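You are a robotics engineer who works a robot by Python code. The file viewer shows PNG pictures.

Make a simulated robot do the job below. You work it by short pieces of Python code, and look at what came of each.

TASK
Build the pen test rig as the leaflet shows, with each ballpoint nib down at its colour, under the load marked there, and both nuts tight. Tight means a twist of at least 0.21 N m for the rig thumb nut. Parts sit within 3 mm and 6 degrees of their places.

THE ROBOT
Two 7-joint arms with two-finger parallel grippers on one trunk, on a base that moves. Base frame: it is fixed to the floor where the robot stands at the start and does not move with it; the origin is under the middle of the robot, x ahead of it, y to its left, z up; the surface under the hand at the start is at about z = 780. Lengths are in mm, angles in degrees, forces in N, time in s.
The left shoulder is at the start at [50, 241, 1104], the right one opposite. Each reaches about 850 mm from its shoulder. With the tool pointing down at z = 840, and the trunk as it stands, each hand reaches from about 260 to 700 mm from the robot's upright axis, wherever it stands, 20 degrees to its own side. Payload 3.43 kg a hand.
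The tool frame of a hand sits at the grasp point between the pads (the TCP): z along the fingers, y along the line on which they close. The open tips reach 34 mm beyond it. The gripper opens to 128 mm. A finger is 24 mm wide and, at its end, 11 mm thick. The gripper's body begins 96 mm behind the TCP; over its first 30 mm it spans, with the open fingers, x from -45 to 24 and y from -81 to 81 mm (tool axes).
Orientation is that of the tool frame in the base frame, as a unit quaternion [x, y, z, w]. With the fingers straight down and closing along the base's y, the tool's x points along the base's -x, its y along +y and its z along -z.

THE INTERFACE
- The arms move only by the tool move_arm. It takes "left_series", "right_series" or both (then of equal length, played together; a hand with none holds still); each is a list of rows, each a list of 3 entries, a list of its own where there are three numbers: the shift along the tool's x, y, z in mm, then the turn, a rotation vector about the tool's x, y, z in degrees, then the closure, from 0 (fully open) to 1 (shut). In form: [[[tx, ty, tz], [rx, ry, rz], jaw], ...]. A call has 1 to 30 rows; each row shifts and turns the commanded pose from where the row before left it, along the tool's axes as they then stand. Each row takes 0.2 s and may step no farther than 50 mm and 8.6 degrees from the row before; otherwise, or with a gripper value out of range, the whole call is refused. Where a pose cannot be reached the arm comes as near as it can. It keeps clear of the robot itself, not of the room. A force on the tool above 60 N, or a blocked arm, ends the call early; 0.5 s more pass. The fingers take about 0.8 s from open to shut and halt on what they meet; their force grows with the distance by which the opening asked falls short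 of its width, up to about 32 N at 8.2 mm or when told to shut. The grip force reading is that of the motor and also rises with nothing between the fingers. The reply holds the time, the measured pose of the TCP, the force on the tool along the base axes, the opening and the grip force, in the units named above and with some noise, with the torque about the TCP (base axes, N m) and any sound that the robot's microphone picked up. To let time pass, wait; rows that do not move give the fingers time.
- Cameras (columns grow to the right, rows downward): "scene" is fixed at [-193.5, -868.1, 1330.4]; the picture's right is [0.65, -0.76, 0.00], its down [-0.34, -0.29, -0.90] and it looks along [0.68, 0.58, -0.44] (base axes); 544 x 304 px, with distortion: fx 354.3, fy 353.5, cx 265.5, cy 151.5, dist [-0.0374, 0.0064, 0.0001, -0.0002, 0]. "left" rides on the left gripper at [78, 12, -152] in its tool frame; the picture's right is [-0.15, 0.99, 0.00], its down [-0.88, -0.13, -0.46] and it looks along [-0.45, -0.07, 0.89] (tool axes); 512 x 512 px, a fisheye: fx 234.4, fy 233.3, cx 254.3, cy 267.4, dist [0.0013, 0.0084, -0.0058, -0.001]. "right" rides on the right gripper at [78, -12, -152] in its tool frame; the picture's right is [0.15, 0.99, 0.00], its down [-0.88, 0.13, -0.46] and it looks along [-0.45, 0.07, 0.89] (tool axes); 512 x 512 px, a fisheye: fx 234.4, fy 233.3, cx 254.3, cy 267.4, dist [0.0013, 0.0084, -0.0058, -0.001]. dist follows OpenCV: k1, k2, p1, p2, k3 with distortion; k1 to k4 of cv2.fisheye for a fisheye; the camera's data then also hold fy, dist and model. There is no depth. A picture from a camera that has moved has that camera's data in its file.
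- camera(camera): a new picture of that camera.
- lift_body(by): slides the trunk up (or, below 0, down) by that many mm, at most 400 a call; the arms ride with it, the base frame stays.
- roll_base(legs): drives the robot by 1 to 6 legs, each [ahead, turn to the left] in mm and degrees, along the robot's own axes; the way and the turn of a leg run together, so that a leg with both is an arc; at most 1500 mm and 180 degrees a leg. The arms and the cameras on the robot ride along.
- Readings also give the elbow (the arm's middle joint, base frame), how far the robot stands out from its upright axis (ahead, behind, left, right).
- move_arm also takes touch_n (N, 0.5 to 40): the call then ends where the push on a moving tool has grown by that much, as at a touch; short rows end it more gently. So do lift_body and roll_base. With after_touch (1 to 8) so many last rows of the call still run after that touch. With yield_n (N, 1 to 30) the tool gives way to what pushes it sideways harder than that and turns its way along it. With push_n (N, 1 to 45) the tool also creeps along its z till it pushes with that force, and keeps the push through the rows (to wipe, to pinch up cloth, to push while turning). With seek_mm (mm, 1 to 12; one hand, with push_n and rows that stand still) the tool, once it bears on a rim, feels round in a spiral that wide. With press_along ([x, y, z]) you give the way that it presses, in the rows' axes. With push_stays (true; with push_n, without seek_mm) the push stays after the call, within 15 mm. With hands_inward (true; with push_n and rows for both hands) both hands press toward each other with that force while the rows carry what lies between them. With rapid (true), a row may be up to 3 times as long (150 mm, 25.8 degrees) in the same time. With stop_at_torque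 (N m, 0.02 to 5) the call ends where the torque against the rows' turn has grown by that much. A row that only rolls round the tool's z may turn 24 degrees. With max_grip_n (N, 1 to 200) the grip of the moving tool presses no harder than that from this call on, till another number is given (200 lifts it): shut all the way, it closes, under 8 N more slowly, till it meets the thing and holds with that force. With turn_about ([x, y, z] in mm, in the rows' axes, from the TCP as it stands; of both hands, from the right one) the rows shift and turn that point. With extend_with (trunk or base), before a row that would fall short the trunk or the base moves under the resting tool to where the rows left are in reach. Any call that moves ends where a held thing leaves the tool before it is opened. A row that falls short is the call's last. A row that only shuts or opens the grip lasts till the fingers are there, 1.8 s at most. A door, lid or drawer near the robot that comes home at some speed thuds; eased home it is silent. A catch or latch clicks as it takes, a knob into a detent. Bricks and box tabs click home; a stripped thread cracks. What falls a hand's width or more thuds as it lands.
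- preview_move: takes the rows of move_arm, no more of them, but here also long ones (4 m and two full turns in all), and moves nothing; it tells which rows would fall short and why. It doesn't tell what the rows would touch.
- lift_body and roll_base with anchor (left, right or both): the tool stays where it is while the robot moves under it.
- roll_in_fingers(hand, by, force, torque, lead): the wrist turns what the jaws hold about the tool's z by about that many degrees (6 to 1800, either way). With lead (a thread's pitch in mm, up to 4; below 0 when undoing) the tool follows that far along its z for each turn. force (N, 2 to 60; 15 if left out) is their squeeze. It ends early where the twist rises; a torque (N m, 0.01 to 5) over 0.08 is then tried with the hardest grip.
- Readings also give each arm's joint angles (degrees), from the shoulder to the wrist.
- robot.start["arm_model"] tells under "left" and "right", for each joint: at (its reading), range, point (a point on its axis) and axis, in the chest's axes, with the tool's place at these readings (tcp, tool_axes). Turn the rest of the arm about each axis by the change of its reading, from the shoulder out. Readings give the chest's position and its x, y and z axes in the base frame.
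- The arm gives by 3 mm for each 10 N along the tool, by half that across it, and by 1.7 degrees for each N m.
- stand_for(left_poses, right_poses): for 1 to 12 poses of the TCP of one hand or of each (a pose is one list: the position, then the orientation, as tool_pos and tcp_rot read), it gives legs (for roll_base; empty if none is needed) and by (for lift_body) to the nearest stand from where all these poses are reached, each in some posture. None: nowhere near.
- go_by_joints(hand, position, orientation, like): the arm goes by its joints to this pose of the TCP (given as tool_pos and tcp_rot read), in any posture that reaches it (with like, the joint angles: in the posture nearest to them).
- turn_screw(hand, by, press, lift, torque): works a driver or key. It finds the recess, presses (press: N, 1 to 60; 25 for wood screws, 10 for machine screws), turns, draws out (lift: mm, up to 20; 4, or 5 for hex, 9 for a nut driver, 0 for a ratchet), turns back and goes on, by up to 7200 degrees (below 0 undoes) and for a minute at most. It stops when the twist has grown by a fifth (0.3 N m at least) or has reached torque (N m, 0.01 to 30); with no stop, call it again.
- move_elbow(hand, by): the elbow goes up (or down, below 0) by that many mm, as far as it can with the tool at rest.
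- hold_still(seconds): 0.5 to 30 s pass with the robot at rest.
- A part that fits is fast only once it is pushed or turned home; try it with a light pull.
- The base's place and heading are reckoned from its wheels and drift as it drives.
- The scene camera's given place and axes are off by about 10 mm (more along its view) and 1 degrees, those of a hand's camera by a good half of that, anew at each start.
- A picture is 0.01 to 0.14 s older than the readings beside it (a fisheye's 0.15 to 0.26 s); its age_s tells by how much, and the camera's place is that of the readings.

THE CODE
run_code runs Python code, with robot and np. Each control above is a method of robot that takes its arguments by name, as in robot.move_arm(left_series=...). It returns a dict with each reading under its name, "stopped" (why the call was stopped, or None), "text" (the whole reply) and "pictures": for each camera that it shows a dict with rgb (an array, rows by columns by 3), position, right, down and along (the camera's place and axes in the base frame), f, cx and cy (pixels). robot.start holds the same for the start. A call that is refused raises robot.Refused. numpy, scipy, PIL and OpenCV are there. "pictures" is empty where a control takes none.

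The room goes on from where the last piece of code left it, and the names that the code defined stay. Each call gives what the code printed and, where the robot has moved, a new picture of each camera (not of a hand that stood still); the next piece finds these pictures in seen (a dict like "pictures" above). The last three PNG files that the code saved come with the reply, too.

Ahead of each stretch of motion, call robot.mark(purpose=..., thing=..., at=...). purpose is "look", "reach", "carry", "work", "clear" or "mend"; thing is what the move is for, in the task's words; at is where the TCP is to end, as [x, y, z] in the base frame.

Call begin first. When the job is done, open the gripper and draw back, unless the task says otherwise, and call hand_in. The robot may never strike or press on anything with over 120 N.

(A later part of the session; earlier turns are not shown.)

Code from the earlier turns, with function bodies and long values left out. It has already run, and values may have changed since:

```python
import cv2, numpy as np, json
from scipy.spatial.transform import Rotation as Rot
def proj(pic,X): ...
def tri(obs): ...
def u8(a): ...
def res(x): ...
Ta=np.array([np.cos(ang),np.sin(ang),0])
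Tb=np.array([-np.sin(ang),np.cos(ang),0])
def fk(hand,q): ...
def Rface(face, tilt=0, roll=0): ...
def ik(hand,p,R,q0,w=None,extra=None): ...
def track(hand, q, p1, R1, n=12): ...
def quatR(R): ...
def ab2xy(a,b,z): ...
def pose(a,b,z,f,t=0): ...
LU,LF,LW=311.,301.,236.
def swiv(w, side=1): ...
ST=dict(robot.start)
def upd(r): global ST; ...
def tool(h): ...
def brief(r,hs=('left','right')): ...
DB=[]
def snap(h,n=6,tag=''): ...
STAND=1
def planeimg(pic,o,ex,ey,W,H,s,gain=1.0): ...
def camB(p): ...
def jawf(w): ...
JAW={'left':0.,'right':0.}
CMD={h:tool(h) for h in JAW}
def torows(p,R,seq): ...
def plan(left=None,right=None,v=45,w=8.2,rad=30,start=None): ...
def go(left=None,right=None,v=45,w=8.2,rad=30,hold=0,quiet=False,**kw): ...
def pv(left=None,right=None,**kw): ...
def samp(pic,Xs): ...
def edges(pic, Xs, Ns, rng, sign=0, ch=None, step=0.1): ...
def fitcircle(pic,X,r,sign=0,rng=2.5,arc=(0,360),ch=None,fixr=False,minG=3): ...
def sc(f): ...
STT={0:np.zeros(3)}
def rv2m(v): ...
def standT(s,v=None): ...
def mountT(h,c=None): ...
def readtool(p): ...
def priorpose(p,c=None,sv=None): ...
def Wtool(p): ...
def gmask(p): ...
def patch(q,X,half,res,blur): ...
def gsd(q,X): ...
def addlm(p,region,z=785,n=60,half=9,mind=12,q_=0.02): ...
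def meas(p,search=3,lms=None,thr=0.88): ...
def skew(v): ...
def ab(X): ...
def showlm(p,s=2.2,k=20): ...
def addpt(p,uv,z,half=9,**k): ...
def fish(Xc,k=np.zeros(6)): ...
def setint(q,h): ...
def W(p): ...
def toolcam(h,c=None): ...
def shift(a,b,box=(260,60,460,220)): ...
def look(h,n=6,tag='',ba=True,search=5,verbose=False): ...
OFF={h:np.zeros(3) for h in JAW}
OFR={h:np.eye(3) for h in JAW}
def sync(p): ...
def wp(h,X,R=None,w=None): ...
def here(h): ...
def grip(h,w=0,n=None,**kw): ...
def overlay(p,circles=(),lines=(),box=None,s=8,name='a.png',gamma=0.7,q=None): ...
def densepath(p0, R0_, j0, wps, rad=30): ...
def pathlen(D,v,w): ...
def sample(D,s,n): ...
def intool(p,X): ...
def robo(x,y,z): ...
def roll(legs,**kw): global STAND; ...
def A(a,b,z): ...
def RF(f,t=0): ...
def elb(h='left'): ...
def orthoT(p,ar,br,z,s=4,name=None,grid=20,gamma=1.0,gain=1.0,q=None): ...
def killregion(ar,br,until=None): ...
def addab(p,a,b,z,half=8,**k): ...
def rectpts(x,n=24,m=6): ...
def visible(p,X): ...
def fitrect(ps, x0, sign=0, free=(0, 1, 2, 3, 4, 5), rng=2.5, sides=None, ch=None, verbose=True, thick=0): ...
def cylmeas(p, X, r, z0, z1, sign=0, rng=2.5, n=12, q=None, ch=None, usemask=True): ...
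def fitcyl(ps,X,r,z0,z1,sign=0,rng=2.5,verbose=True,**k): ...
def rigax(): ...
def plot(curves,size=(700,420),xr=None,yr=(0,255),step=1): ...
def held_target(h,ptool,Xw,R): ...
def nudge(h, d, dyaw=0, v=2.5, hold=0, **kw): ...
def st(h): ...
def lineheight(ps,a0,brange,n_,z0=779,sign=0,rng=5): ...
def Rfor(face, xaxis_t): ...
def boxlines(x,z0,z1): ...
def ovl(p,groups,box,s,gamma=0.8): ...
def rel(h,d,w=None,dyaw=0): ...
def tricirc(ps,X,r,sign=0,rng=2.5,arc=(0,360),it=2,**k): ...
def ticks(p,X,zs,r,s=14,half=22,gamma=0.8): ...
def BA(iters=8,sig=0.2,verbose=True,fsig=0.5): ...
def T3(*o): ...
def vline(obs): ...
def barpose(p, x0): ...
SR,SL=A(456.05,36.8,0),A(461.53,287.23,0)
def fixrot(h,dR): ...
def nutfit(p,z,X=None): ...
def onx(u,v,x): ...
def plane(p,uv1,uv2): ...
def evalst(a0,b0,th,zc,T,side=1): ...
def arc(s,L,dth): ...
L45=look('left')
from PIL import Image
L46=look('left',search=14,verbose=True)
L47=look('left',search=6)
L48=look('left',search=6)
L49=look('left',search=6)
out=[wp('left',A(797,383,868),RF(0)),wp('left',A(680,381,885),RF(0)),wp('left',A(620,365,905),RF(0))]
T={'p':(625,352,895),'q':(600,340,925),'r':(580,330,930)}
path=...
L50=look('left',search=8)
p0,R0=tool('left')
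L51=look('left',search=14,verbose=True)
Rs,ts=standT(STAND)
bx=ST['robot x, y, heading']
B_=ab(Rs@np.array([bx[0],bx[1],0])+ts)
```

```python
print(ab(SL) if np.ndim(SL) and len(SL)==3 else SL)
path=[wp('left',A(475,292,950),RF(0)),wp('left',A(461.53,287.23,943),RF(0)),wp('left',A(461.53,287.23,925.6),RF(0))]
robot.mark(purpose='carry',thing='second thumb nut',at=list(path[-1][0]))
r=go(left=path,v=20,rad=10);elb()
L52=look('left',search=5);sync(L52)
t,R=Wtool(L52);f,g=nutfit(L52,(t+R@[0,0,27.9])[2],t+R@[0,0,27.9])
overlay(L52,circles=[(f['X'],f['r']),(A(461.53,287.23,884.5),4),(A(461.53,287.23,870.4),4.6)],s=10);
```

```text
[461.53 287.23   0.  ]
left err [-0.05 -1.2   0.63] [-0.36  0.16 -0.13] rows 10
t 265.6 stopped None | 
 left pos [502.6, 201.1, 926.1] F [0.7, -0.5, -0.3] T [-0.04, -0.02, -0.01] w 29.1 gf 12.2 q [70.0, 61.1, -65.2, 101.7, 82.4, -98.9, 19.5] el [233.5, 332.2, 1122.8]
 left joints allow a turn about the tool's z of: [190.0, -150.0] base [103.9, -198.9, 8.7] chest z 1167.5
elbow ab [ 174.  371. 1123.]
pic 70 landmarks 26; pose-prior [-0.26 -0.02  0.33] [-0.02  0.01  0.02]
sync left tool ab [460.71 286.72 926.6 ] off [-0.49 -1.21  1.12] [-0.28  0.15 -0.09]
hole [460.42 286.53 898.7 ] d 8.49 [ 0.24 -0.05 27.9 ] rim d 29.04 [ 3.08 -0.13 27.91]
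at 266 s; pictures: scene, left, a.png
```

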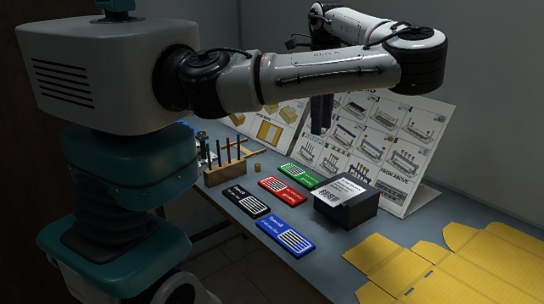

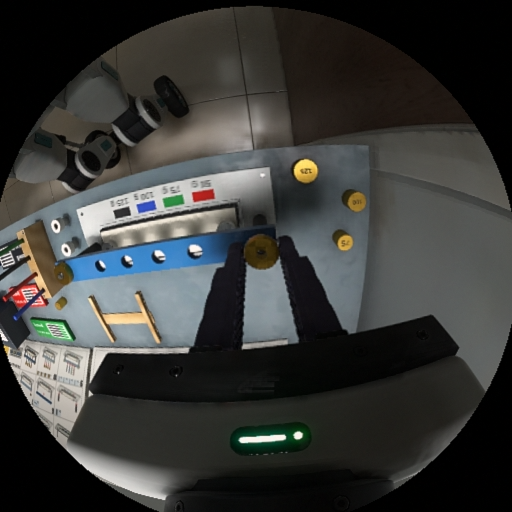

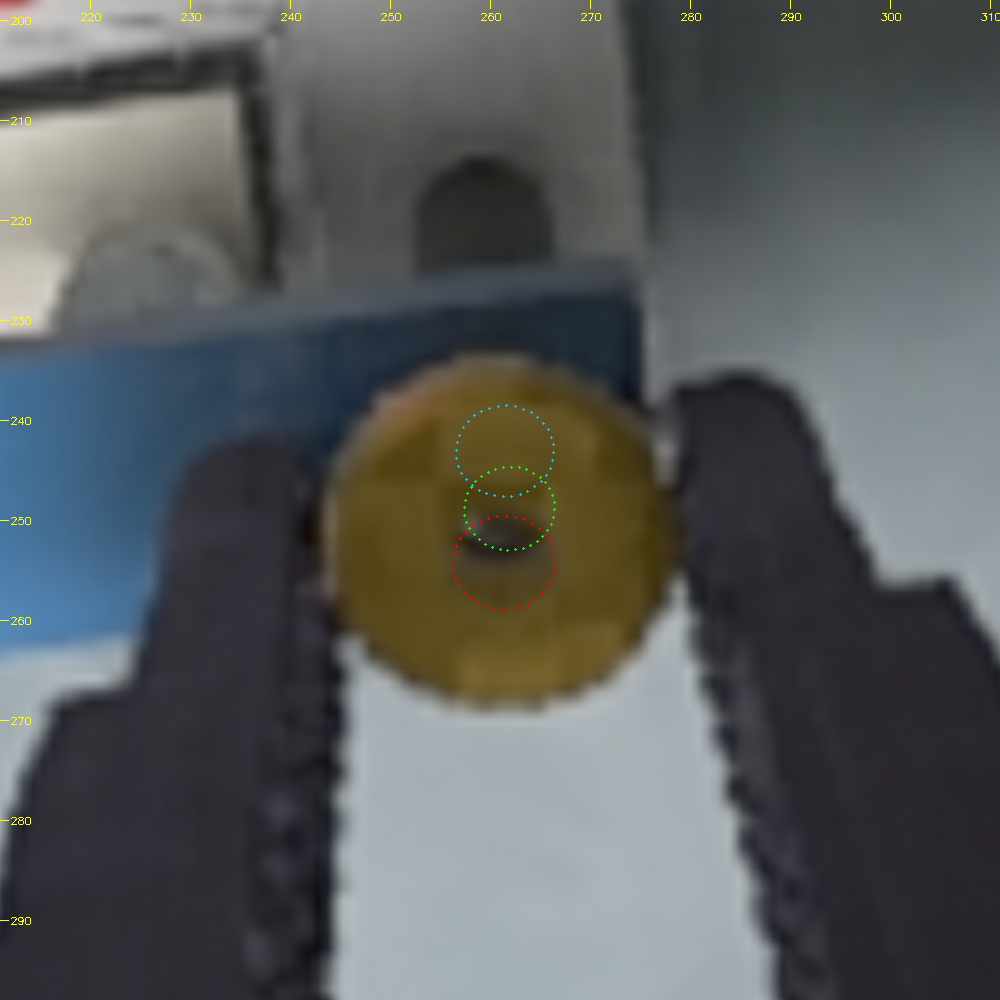

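```python
fitcyl([L52],A(461.5,287.2,0),8,793,812,0,2);
fitcyl([L50,L51,L45,L46],A(461.5,287.2,0),4,873,882,0,2);
for p in (L50,L51,L45):
    f=fitcircle(W(p),A(461.53,287.23,884.5),4,0,1.2);print(ab(f['X']).round(2),2*f['r'])
ims=[overlay(p,circles=[(A(461.53,287.23,884.5),4),(A(461.53,287.23,870.4),4.6)],s=14,name=None,box=tuple(np.r_[proj(W(p),A(461.5,287.2,878))-18,proj(W(p),A(461.5,287.2,878))+18].astype(int))) for p in (L50,L51)]
Image.fromarray(np.hstack([i[:490,:490] for i in ims])).save('a.png')
```

```text
cyl ab [461.48 286.79] d 17.02 [(12, -0.01, 17.0)]
cyl ab [461.97 287.03] d 8.03 [(12, -0.09, 8.7), (12, 0.01, 9.3), (12, 0.23, 8.0), (12, -0.12, 8.0)]
[461.98 287.02 884.5 ] 6.181522902112753
[462.13 286.9  884.5 ] 6.075672170810377
[462.73 287.44 884.5 ] 7.413387271095308
at 266 s; pictures: a.png
```

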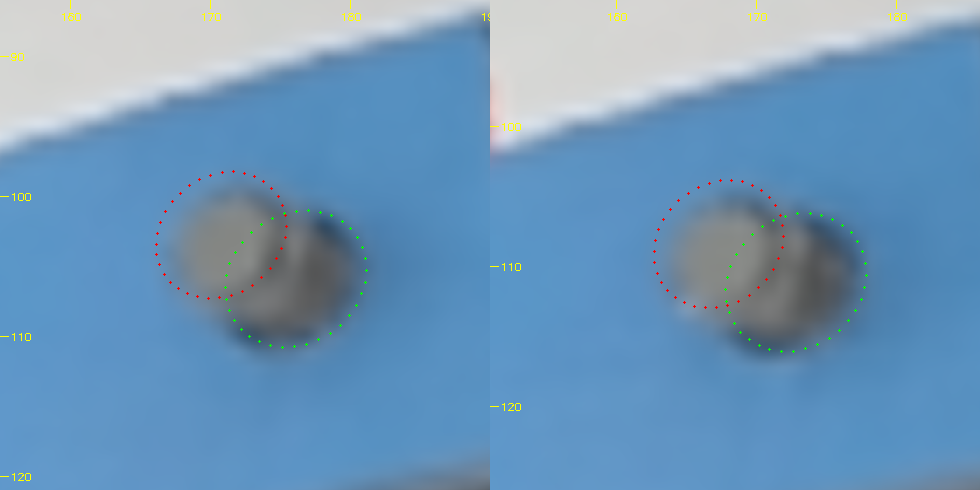

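```python
SLx=np.array([461.65,286.95])
robot.mark(purpose='carry',thing='second thumb nut',at=list(rel('left',(1.2,0.4,-12))[0]))
nudge('left',(1.2,0.4,-3.0),v=2.5,touch_n=5)
L53=look('left',search=4);t,R=Wtool(L53);print('nut top',ab(t+R@[0.22,-0.08,27.9]).round(2));st('left')
```

```text
pic 71 landmarks 26; pose-prior [ 0.16 -0.41 -0.61] [-0.   -0.01 -0.  ]
nut top [462.36 287.41 894.74]
left z 923.3 meanF [-0.28, -0.14, -0.55] T [-0.02, -0.02, 0.03] w 29.1 gf 12.3 stopped None
at 268 s; pictures: scene, left
```

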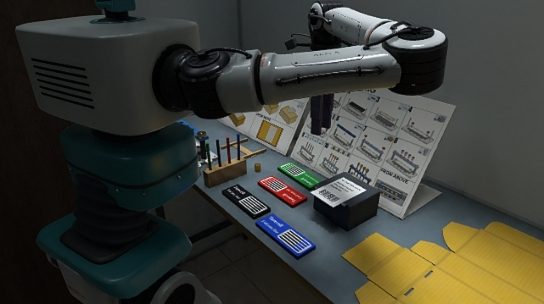

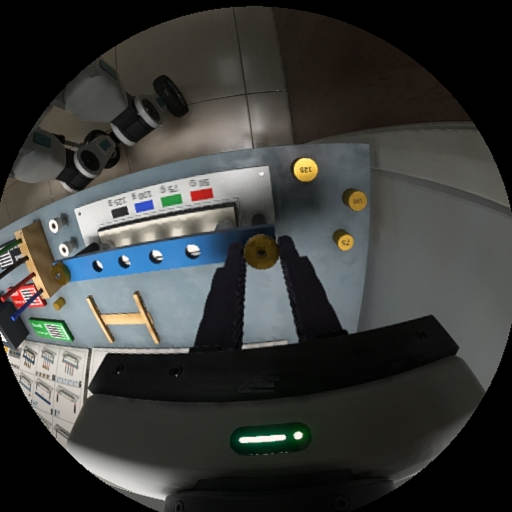

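```python
w=[rel('left',(-0.6,-0.4,-1.5)),rel('left',(-0.6,-0.4,-11))]
go(left=w,v=1.5,rad=1,touch_n=5,quiet=True);print(ST['stopped'])
L54=look('left',search=4);t,R=Wtool(L54);print('nut top',ab(t+R@[0.22,-0.08,27.9]).round(2));st('left')
f,g=nutfit(L54,(t+R@[0,0,27.9])[2],t+R@[0,0,27.9])
overlay(L54,circles=[(f['X'],f['r']),(A(*SLx,884.5),3.1)],s=10);
```

```text
stopped in row 9 (left hand): the force on the tool changed by as much as was asked; the commanded pose now lies on the row's line, as far along as the tool got
pic 72 landmarks 25; pose-prior [0.25 0.05 0.95] [-0.03 -0.02  0.  ]
nut top [462.14 287.03 885.22]
left z 912.1 meanF [1.31, 0.96, 0.09] T [0.04, -0.01, -0.03] w 28.7 gf 15.9 stopped None
hole [461.95 286.97 885.22] d 9.02 [ 0.41 -0.15 27.9 ] rim d 28.03 [ 1.81 -0.45 27.89]
at 271 s; pictures: scene, left, a.png
```

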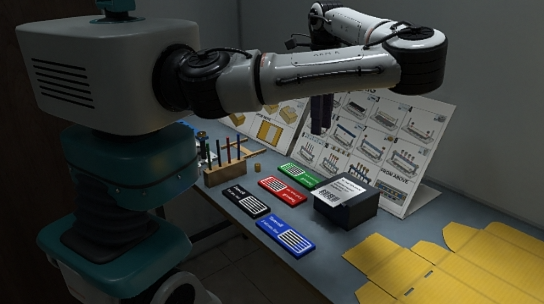

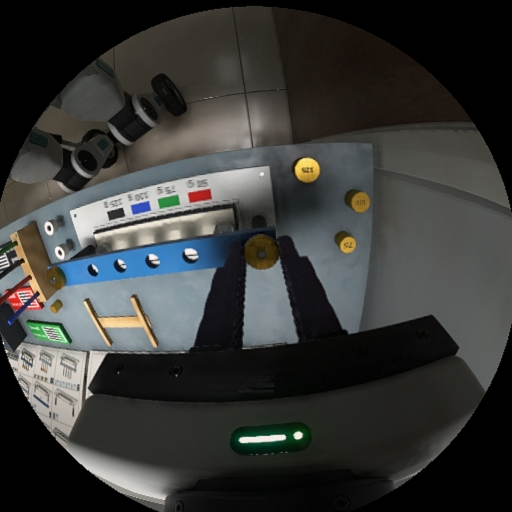

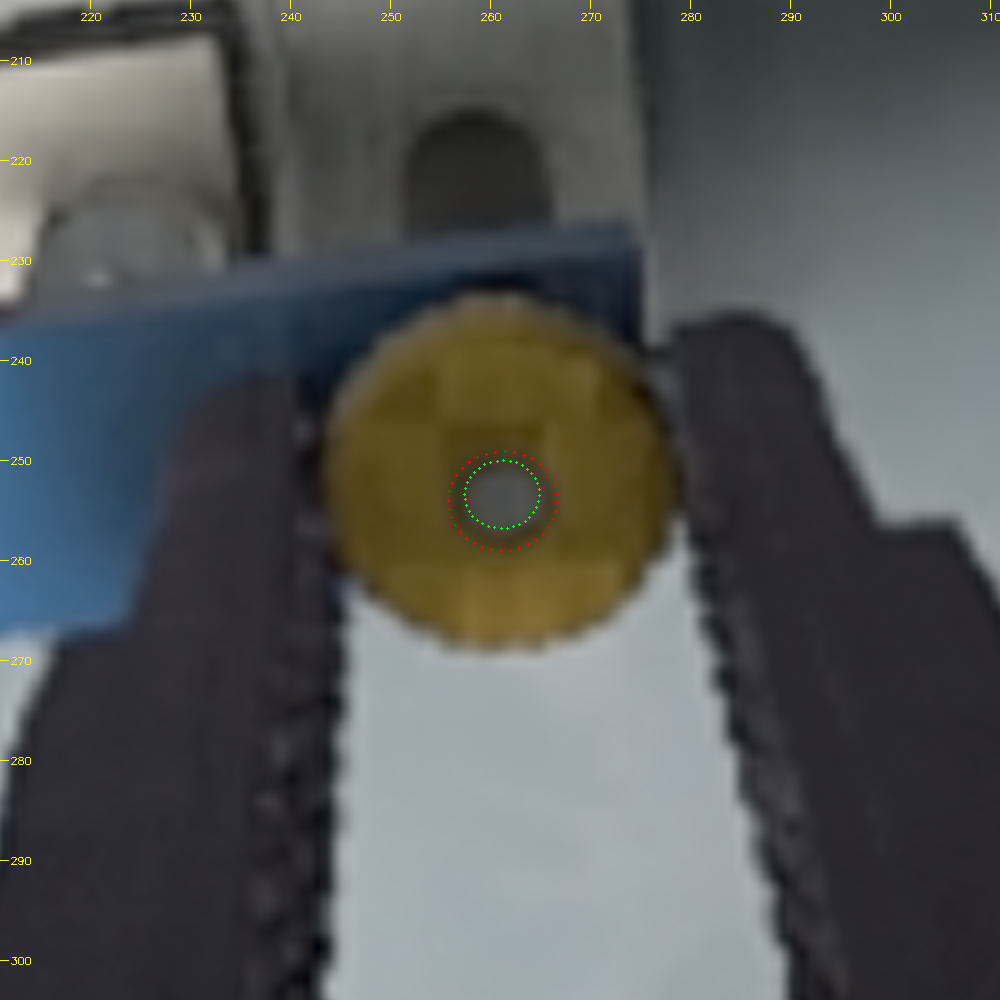

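```python
robot.mark(purpose='work',thing='second thumb nut',at=list(tool('left')[0]-[0,0,5]))
r=upd(robot.roll_in_fingers(hand='left',by=1800,force=15,torque=0.32,lead=1.25));brief(r,('left',));elb()
CMD['left']=tool('left');JAW['left']=jawf(ST['left_grip_width'])
L55=look('left',search=5);sync(L55)
```

```text
t 331.4 stopped None | 
 left pos [502.6, 202.9, 909.2] F [-0.4, -0.5, -0.5] T [-0.04, 0.02, -0.01] w 44.7 gf 0.0 q [56.8, 57.4, -50.3, 101.8, 74.6, -103.6, -152.4] el [235.3, 317.7, 1079.8]
 fingers rolled: 1070.0 ; strokes: 7 base [103.9, -198.9, 8.7] chest z 1167.5
elbow ab [ 178.  356. 1080.]
pic 73 landmarks 8; pose-prior [-0.01 -0.86 -0.38] [-0.05  0.03  0.02]
sync left tool ab [461.81 286.7  909.53] off [ 0.49 -1.44  0.33] [-0.06  0.03  0.01]
at 332 s; pictures: scene, left
```

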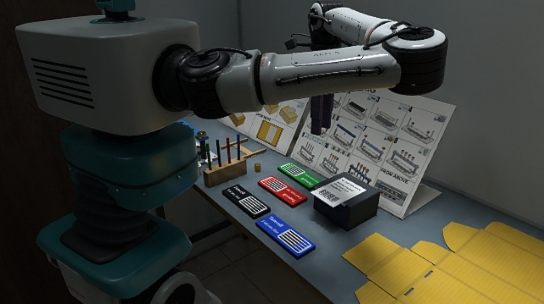

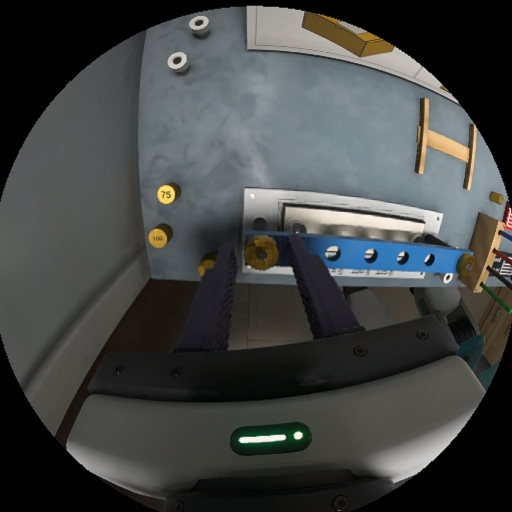

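```python
print(r['text'][-400:])
r=upd(robot.roll_in_fingers(hand='left',by=1200,force=15,torque=0.32,lead=1.25));brief(r,('left',));elb()
CMD['left']=tool('left');JAW['left']=jawf(ST['left_grip_width'])
L56=look('left',search=5);sync(L56)
t,R=Wtool(L56);print('facing',np.degrees(np.arctan2(-R[:,0]@Tb,-R[:,0]@Ta)))
overlay(L56,circles=[(A(*SLx,880.4),15),(A(*SLx,884.5),3.1)],s=10);
```

```text
ipper_force: 0.1
right_joint angles: [109.5, 67.8, -97.0, 120.1, -78.1, 96.3, -34.0]
right_elbow: [358.0, -686.1, 1209.7]
trunk travel left (down, up): [-338.0, 63.0]
robot x, y, heading: [103.9, -198.9, 8.7]
stands out: [553.0, 280.0, 566.0, 584.0]
chest position: [103.0, -200.2, 1167.5]
chest axes: [[0.9883, 0.1523, 0.0], [-0.1523, 0.9883, 0.0], [0.0, 0.0, 1.0]]
fingers rolled: 1070.0
strokes: 7
t 377.3 stopped the twist at the wrist rose to the torque asked for | 
 left pos [503.1, 203.7, 908.1] F [0.2, 0.7, -0.9] T [0.0, -0.01, -0.01] w 44.9 gf 0.1 q [47.9, 52.3, -36.9, 101.5, 68.4, -110.3, -27.7] el [237.1, 301.9, 1047.5]
 fingers rolled: 404.0 ; strokes: 5 ; stopped: the twist at the wrist rose to the torque asked for base [103.9, -198.9, 8.7] chest z 1167.5
elbow ab [ 183.  341. 1048.]
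pic 74 landmarks 24; pose-prior [-0.05 -0.23 -0.02] [-0.03  0.03 -0.01]
sync left tool ab [461.78 287.31 908.21] off [ 0.1  -1.56  0.11] [-0.04  0.07  0.02]
facing -42.85323928721717
at 378 s; pictures: scene, left, a.png
```

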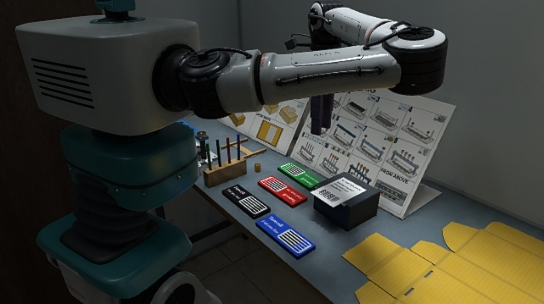

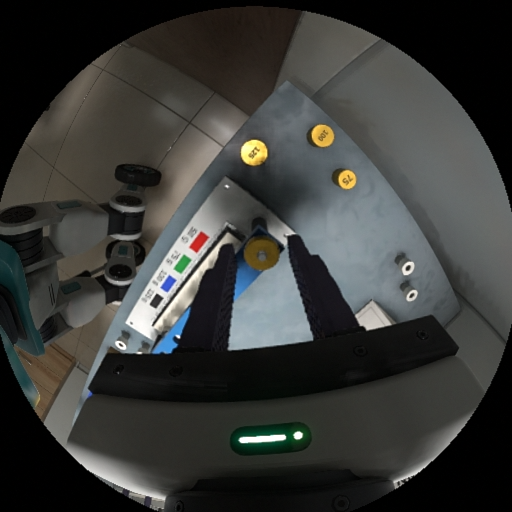

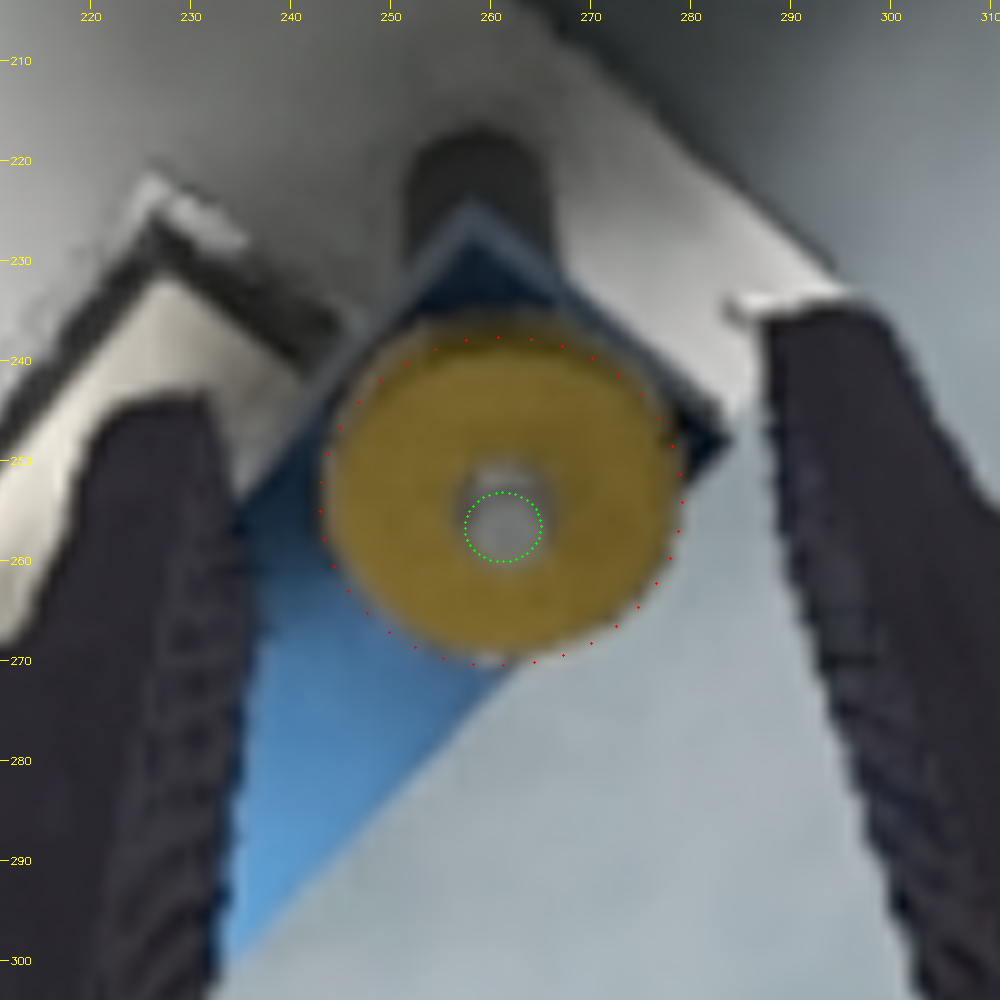

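```python
HOLE={}
for i,s in zip((1,2,3,4),(60,20,-20,-60)):
    X0=A(458.9+s*0.0225,161.8+s,870.4);res=[]
    for p in (L50,L51,L52,L53,L54,L55):
        f=fitcircle(W(p),X0,7.5,0,1.6,ch=None)
        if f: res.append(np.r_[ab(f['X'])[:2],2*f['r'],f['rms']])
    print(i,np.round(res,2).tolist())
orthoT(L53,(430,490),(80,250),870.4,s=6,name='a.png',grid=10);
orthoT(L55,(430,490),(80,250),870.4,s=6,name='b.png',grid=10);
for nm,X in (('C',A(658.2,379.4,808)),('D',A(707,358,808))):
    print(nm);tricirc([L47,L48,L49,L55,L56]+([L46,L45] if nm=='D' else []),X,5.2,1,2.0)
```

```text
1 [[460.18, 221.46, 15.18, 0.11], [460.28, 221.52, 15.29, 0.12], [460.05, 221.47, 15.21, 0.18], [460.1, 221.56, 15.16, 0.21], [460.03, 221.44, 15.22, 0.18], [460.02, 221.22, 15.22, 0.15]]
2 [[459.45, 181.45, 15.26, 0.09], [459.52, 181.42, 15.09, 0.1], [459.33, 181.34, 15.39, 0.16], [459.32, 181.56, 15.37, 0.13], [459.26, 181.57, 15.59, 0.12], [459.08, 181.25, 15.13, 0.16]]
3 [[458.78, 141.44, 15.25, 0.12], [458.78, 141.29, 15.13, 0.15], [458.65, 141.49, 15.14, 0.14], [458.66, 141.56, 15.17, 0.16], [458.45, 141.45, 15.3, 0.17], [458.35, 141.2, 15.12, 0.13]]
4 [[457.89, 101.24, 14.86, 0.09], [458.08, 101.13, 14.8, 0.12], [458.0, 101.5, 15.17, 0.16], [457.94, 101.53, 15.07, 0.14], [457.77, 101.5, 15.08, 0.16], [457.75, 101.18, 15.03, 0.15]]
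C
circle ab [657.78 379.32 807.34] d [np.float64(11.12), np.float64(9.47), np.float64(9.24), np.float64(9.34), np.float64(9.07)] res [[0.4, 1.1], [-0.7, -0.8], [0.9, -0.7], [-0.1, -0.1], [-0.3, 0.2]]
D
circle ab [708.42 358.26 807.25] d [np.float64(9.76), np.float64(9.36), np.float64(10.75), np.float64(9.32), np.float64(9.06), np.float64(8.9), np.float64(8.93)] res [[-0.4, 0.6], [-0.8, -0.6], [2.1, -0.7], [0.1, -0.1], [-0.2, 0.2], [-0.1, 0.2], [0.2, -0.0]]
at 378 s; pictures: a.png, b.png
```

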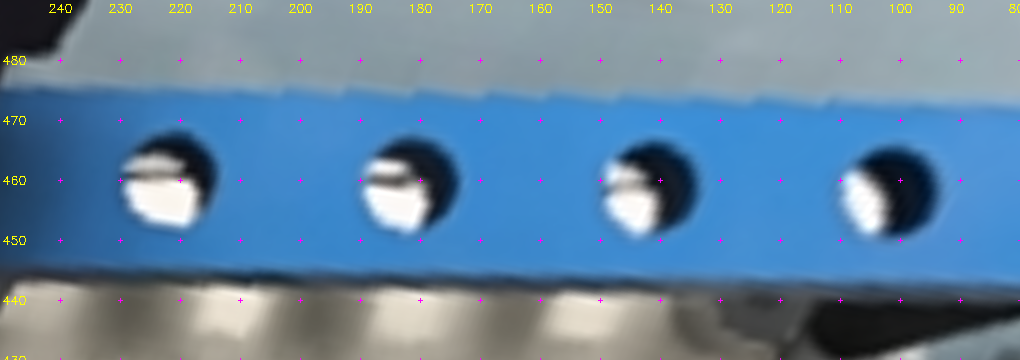

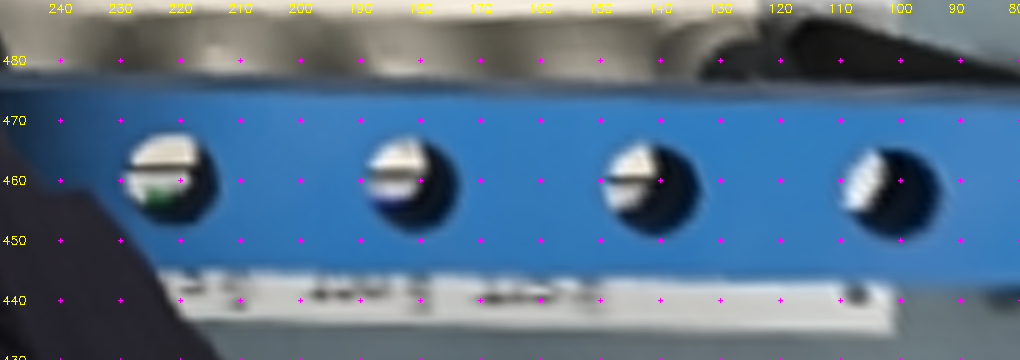

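```python
HOLE={1:np.array([460.1,221.45]),2:np.array([459.35,181.45]),3:np.array([458.6,141.4]),4:np.array([457.9,101.4])}
def sideview(p,X,hw=18,z0=772,z1=816,s=10,gamma=0.8):
    q=W(p);d=np.array([X[0],X[1],0])-q['position']*[1,1,0];d/=np.linalg.norm(d);n=np.array([d[1],-d[0],0])
    U,Z=np.meshgrid(np.arange(-hw,hw,1/s),np.arange(z1,z0,-1/s))
    P=np.array([X[0],X[1],0])+U[...,None]*n+Z[...,None]*np.array([0,0,1.])
    uv=proj(q,P).astype(np.float32);o=u8(255*np.clip(cv2.remap(p['rgb'].astype(np.float32),uv[...,0],uv[...,1],cv2.INTER_CUBIC)/255,0,1)**gamma)
    for z in range(int(np.ceil(z0/5)*5),int(z1),5):
        y=int((z1-z)*s);cv2.line(o,(0,y),(10,y),(255,255,0),1);cv2.putText(o,str(z),(12,y+4),0,0.35,(255,255,0),1);cv2.circle(o,(int(hw*s),y),1,(255,0,0),-1)
    for u in range(-int(hw//5*5),int(hw),5): cv2.line(o,(int((u+hw)*s),0),(int((u+hw)*s),8),(255,255,0),1)
    el=np.degrees(np.arctan2(q['position'][2]-X[2],np.linalg.norm((X-q['position'])[:2])))
    cv2.putText(o,'%d el%d d%d'%(p['id'],el,np.linalg.norm(X-q['position'])),(60,20),0,0.45,(0,255,0),1)
    return o
BU={'A':A(401.4,-21.2,807.3),'B':A(443.2,-17.6,807.3),'C':A(657.8,379.3,807.3),'D':A(708.4,358.3,807.3)}
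cand=[]
for nm,X in BU.items():
    for p in DB:
        if p['hand']=='scene': continue
        c=W(p)['position'];d=np.linalg.norm(X-c);el=np.degrees(np.arcsin((c[2]-X[2])/d))
        if visible(p,np.array([X,X-[0,0,30]])).all() and el<55: cand.append((d/np.cos(np.radians(el)),nm,p['id'],el,d))
cand.sort();print([(c[1],c[2],int(c[3]),int(c[4])) for c in cand[:12]])
ims=[sideview(DB[c[2]],BU[c[1]],z0=765,z1=825,s=8) for c in cand[:10]]
Image.fromarray(np.vstack([np.hstack(ims[:5]),np.hstack(ims[5:])])).save('a.png')
```

```text
[('D', 57, 45, 220), ('D', 56, 45, 221), ('A', 24, 45, 229), ('A', 25, 45, 229), ('C', 57, 52, 199), ('C', 56, 52, 199), ('B', 49, 41, 246), ('B', 50, 41, 246), ('B', 24, 52, 203), ('B', 25, 52, 204), ('A', 49, 36, 278), ('A', 50, 36, 278)]
at 378 s; pictures: a.png
```

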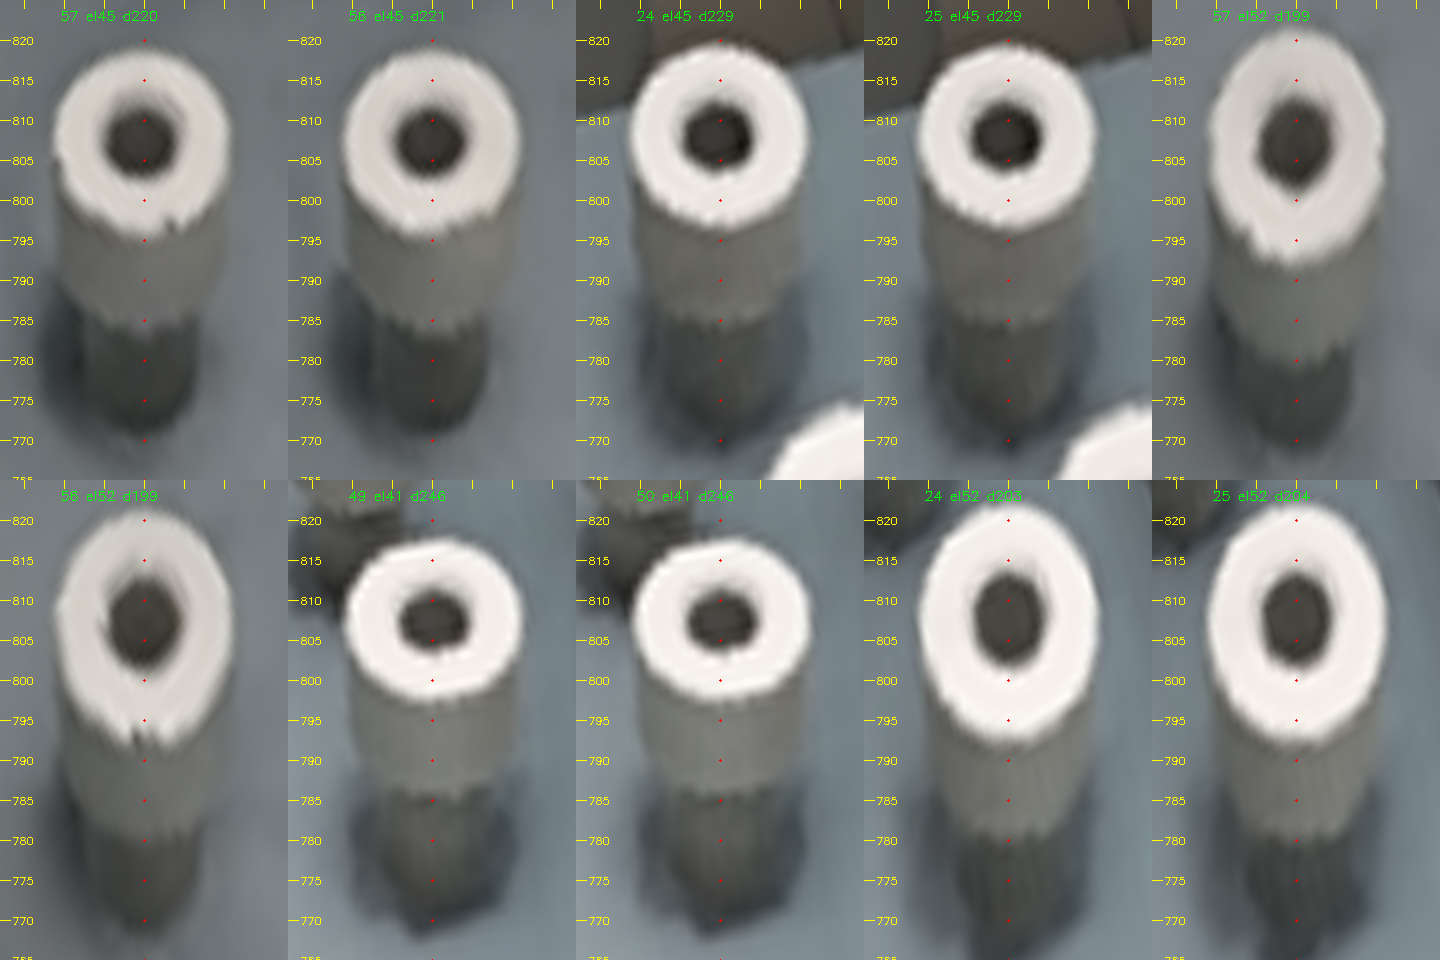

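```python
for k in BU: BU[k][2]=808.2
def tcp_for(X,R,off): return np.array(X)-R@np.array(off,float)
for nm in 'DC':
    for face,tilt in [(25,8),(25,12),(25,16),(25,18),(15,18),(25,20),(15,20)]:
        R=RF(face,tilt);P=tcp_for(BU[nm]-[0,0,4],R,[0,0,31])
        rows,_=plan([rel('left',(0,0,35)),wp('left',P+[0,0,40],R),wp('left',P,R)],None,45,8.2,30)
        print(nm,face,tilt,ab(P).round(),robot.preview_move(**rows)['text'][:110])
```

```text
D 25 8 [704. 356. 835.] left hand would fall short: row 9, 10 (row 9: the arm is stretched; short by 11.0 mm and 3.0 degrees; no clear
D 25 12 [703. 356. 835.] left hand would fall short: row 11 (row 11: the arm is stretched; short by 12.0 mm and 1.0 degrees; the last p
D 25 16 [701. 355. 834.] every row is in reach
D 25 18 [700. 354. 834.] every row is in reach
D 15 18 [699. 356. 834.] every row is in reach
D 25 20 [699. 354. 833.] every row is in reach
D 15 20 [698. 356. 833.] every row is in reach
C 25 8 [654. 377. 835.] every row is in reach
C 25 12 [652. 377. 835.] every row is in reach
C 25 16 [650. 376. 834.] every row is in reach
C 25 18 [649. 375. 834.] every row is in reach
C 15 18 [649. 377. 834.] every row is in reach
C 25 20 [648. 375. 833.] every row is in reach
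C 15 20 [648. 377. 833.] every row is in reach
at 378 s; pictures: scene
```

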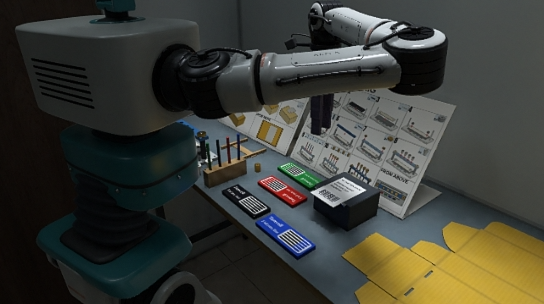

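```python
def bushfit(p,X,z=None,rng=2.5,show=True):
    q=W(p);X=np.array(X,float)
    if z is not None: X[2]=z
    f=fitcircle(q,X,11,-1,rng);g=fitcircle(q,f['X'],4.6,1,1.3)
    if show: print('flange',ab(f['X']).round(2),'d %.2f rms %.2f'%(2*f['r'],f['rms']),'tool',intool(p,f['X']).round(2),'| bore',ab(g['X']).round(2),'d %.2f'%(2*g['r']))
    return f,g
killregion((695,720),(345,370),until=len(DB))
RD=RF(15,18);PD=tcp_for(BU['D']-[0,0,3.6],RD,[0,0,31.8])
path=[rel('left',(0,0,25),45),wp('left',A(560,320,930),RF(-10,9),40),wp('left',PD+A(-8,-2,45),RD,35),wp('left',PD+[0,0,22],RD,35)]
pv(left=path)
robot.mark(purpose='reach',thing='guide bush',at=list(wp('left',PD)[0]))
go(left=path,v=35,rad=25);elb()
L57=look('left',search=5);sync(L57)
f,g=bushfit(L57,BU['D']);bushfit(L57,BU['C'])
overlay(L57,circles=[(f['X'],f['r']),(g['X'],g['r'])],s=7);
```

```text
every row is in reach
left err [ 0.53 -2.03  0.37] [-0.14 -0.01 -0.2 ] rows 11
t 380.5 stopped None | 
 left pos [748.9, 229.2, 857.1] F [-0.2, -0.4, 0.5] T [0.02, 0.04, 0.02] w 34.7 gf 0.1 q [69.5, 22.1, -47.4, 36.1, 50.7, -75.0, 2.0] el [377.0, 188.3, 1078.2]
 left joints allow a turn about the tool's z of: [170.0, -180.0] base [103.9, -198.9, 8.7] chest z 1168.3
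elbow ab [ 340.  252. 1078.]
pic 75 landmarks 1; pose-prior [-0.79  0.12 -0.42] [ 0.02  0.03 -0.02]
sync left tool ab [698.61 354.92 856.14] off [-0.16 -2.38 -0.59] [-0.07  0.05 -0.27]
flange [708.62 357.93 808.2 ] d 20.24 rms 0.18 tool [ 4.89  0.41 48.82] | bore [707.17 357.93 808.2 ] d 9.09
flange [658.34 378.99 808.2 ] d 21.22 rms 0.19 tool [46.05 33.54 35.41] | bore [657.62 378.61 808.2 ] d 9.05
at 381 s; pictures: scene, left, a.png
```

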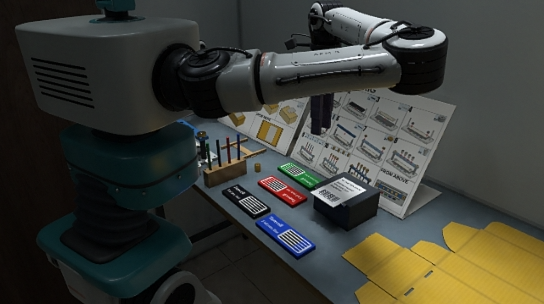

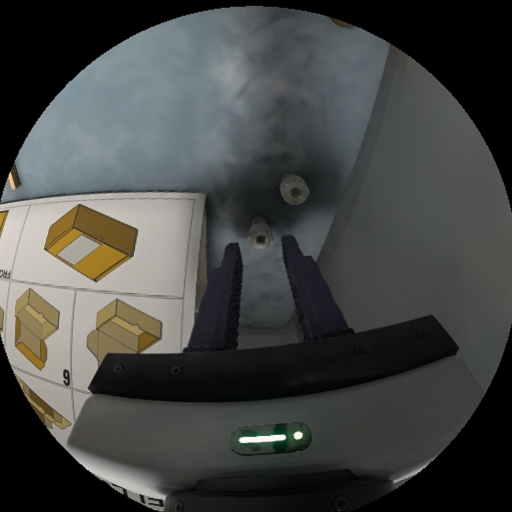

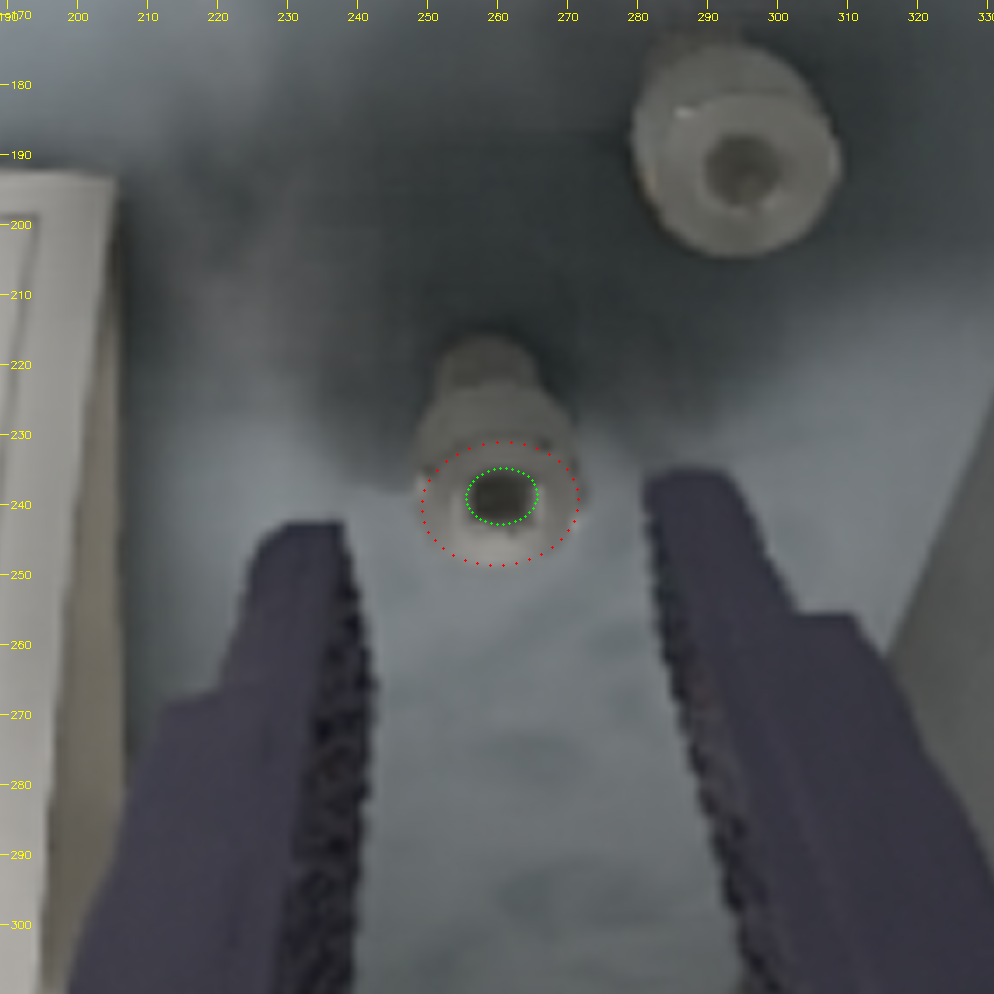

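```python
BU['D']=A(708.4,358.0,808.2);PD=tcp_for(BU['D']-[0,0,3.6],RD,[0,0,31.8]);print(ab(PD))
go(left=[wp('left',PD,RD,35)],v=8,touch_n=4,quiet=True)
L58=look('left',search=4);sync(L58);st('left')
f,g=bushfit(L58,BU['D'],rng=1.5);bushfit(L58,BU['C'],rng=1.5)
overlay(L58,circles=[(BU['D'],11),(BU['D']-[0,0,12],11),(BU['D']-[0,0,30],7),(BU['D']-[0,0,1.5],4.5)],s=10);
print(intool(L58,BU['D']))
```

```text
[698.90809764 355.45665243 834.84359722]
pic 76 landmarks 1; pose-prior [-0.01 -0.06  0.06] [-0. -0. -0.]
sync left tool ab [699.38 355.78 835.9 ] off [ 0.36 -2.12  0.46] [-0.12  0.03 -0.52]
left z 834.5 meanF [-0.37, -0.13, 0.41] T [-0.01, 0.0, 0.04] w 34.7 gf 0.1 stopped None
flange [707.68 358.17 808.2 ] d 19.84 rms 0.52 tool [ 0.35  0.22 29.01] | bore [707.97 358.55 808.2 ] d 8.76
flange [657.62 379.87 808.2 ] d 22.11 rms 0.15 tool [41.13 33.95 15.72] | bore [657.81 381.27 808.2 ] d 9.52
[-0.26923493 -0.12469816 29.21360736]
at 383 s; pictures: scene, left, a.png
```

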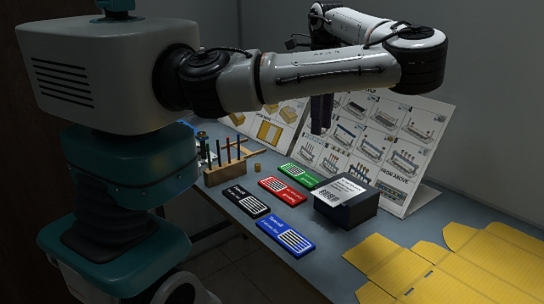

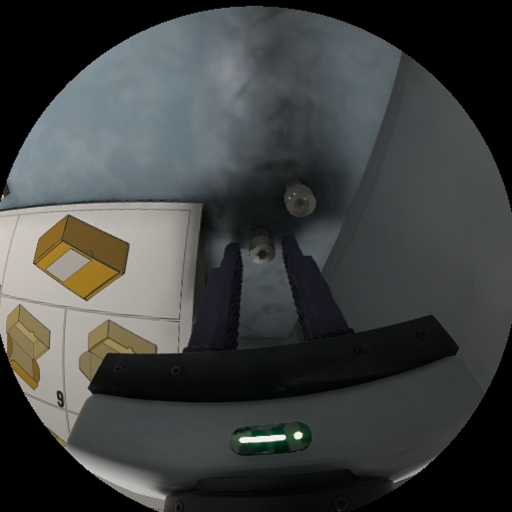

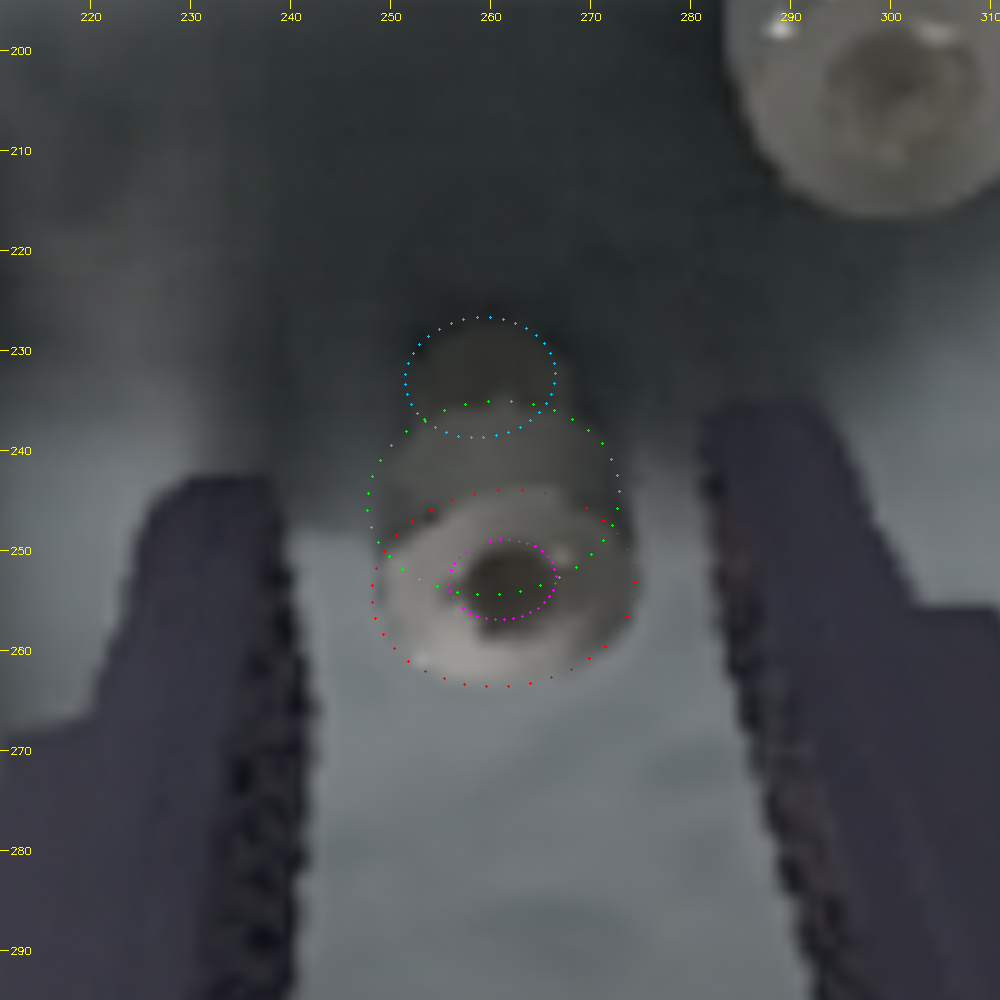

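```python
grip('left',0,10)
L59=look('left',n=20,search=4);st('left');t,R=Wtool(L59);print(ab(t),ab(Wtool(L58)[0]))
zs=[upd(robot.hold_still(seconds=0.5))['left_tool_pos'][2] for _ in range(1)];print(zs)
print(intool(L59,BU['D']))
overlay(L59,circles=[(BU['D'],11),(BU['D']-[0,0,12],11),(BU['D']-[0,0,30],7),(BU['D']-[0,0,1.5],4.5)],s=14,gamma=0.5);
```

```text
t 384.2 stopped None | 
 left pos [748.5, 230.7, 834.4] F [-0.9, 0.7, 0.3] T [0.02, 0.0, 0.02] w 21.3 gf 9.1 q [68.6, 20.6, -47.3, 32.5, 50.2, -71.9, 1.1] el [377.3, 184.1, 1071.4]
 left joints allow a turn about the tool's z of: [170.0, -180.0] base [103.9, -198.9, 8.7] chest z 1168.3
pic 77 landmarks 1; pose-prior [-0.22 -0.23  0.15] [-0.01  0.   -0.01]
left z 834.4 meanF [-0.04, -0.32, 0.28] T [-0.03, 0.0, 0.03] w 21.3 gf 8.6 stopped None
[699.2141249  355.64898733 835.42851746] [699.40066184 355.7747684  835.87863271]
[834.4]
[-0.57592348 -0.10471727 28.82632601]
at 385 s; pictures: scene, left, a.png
```

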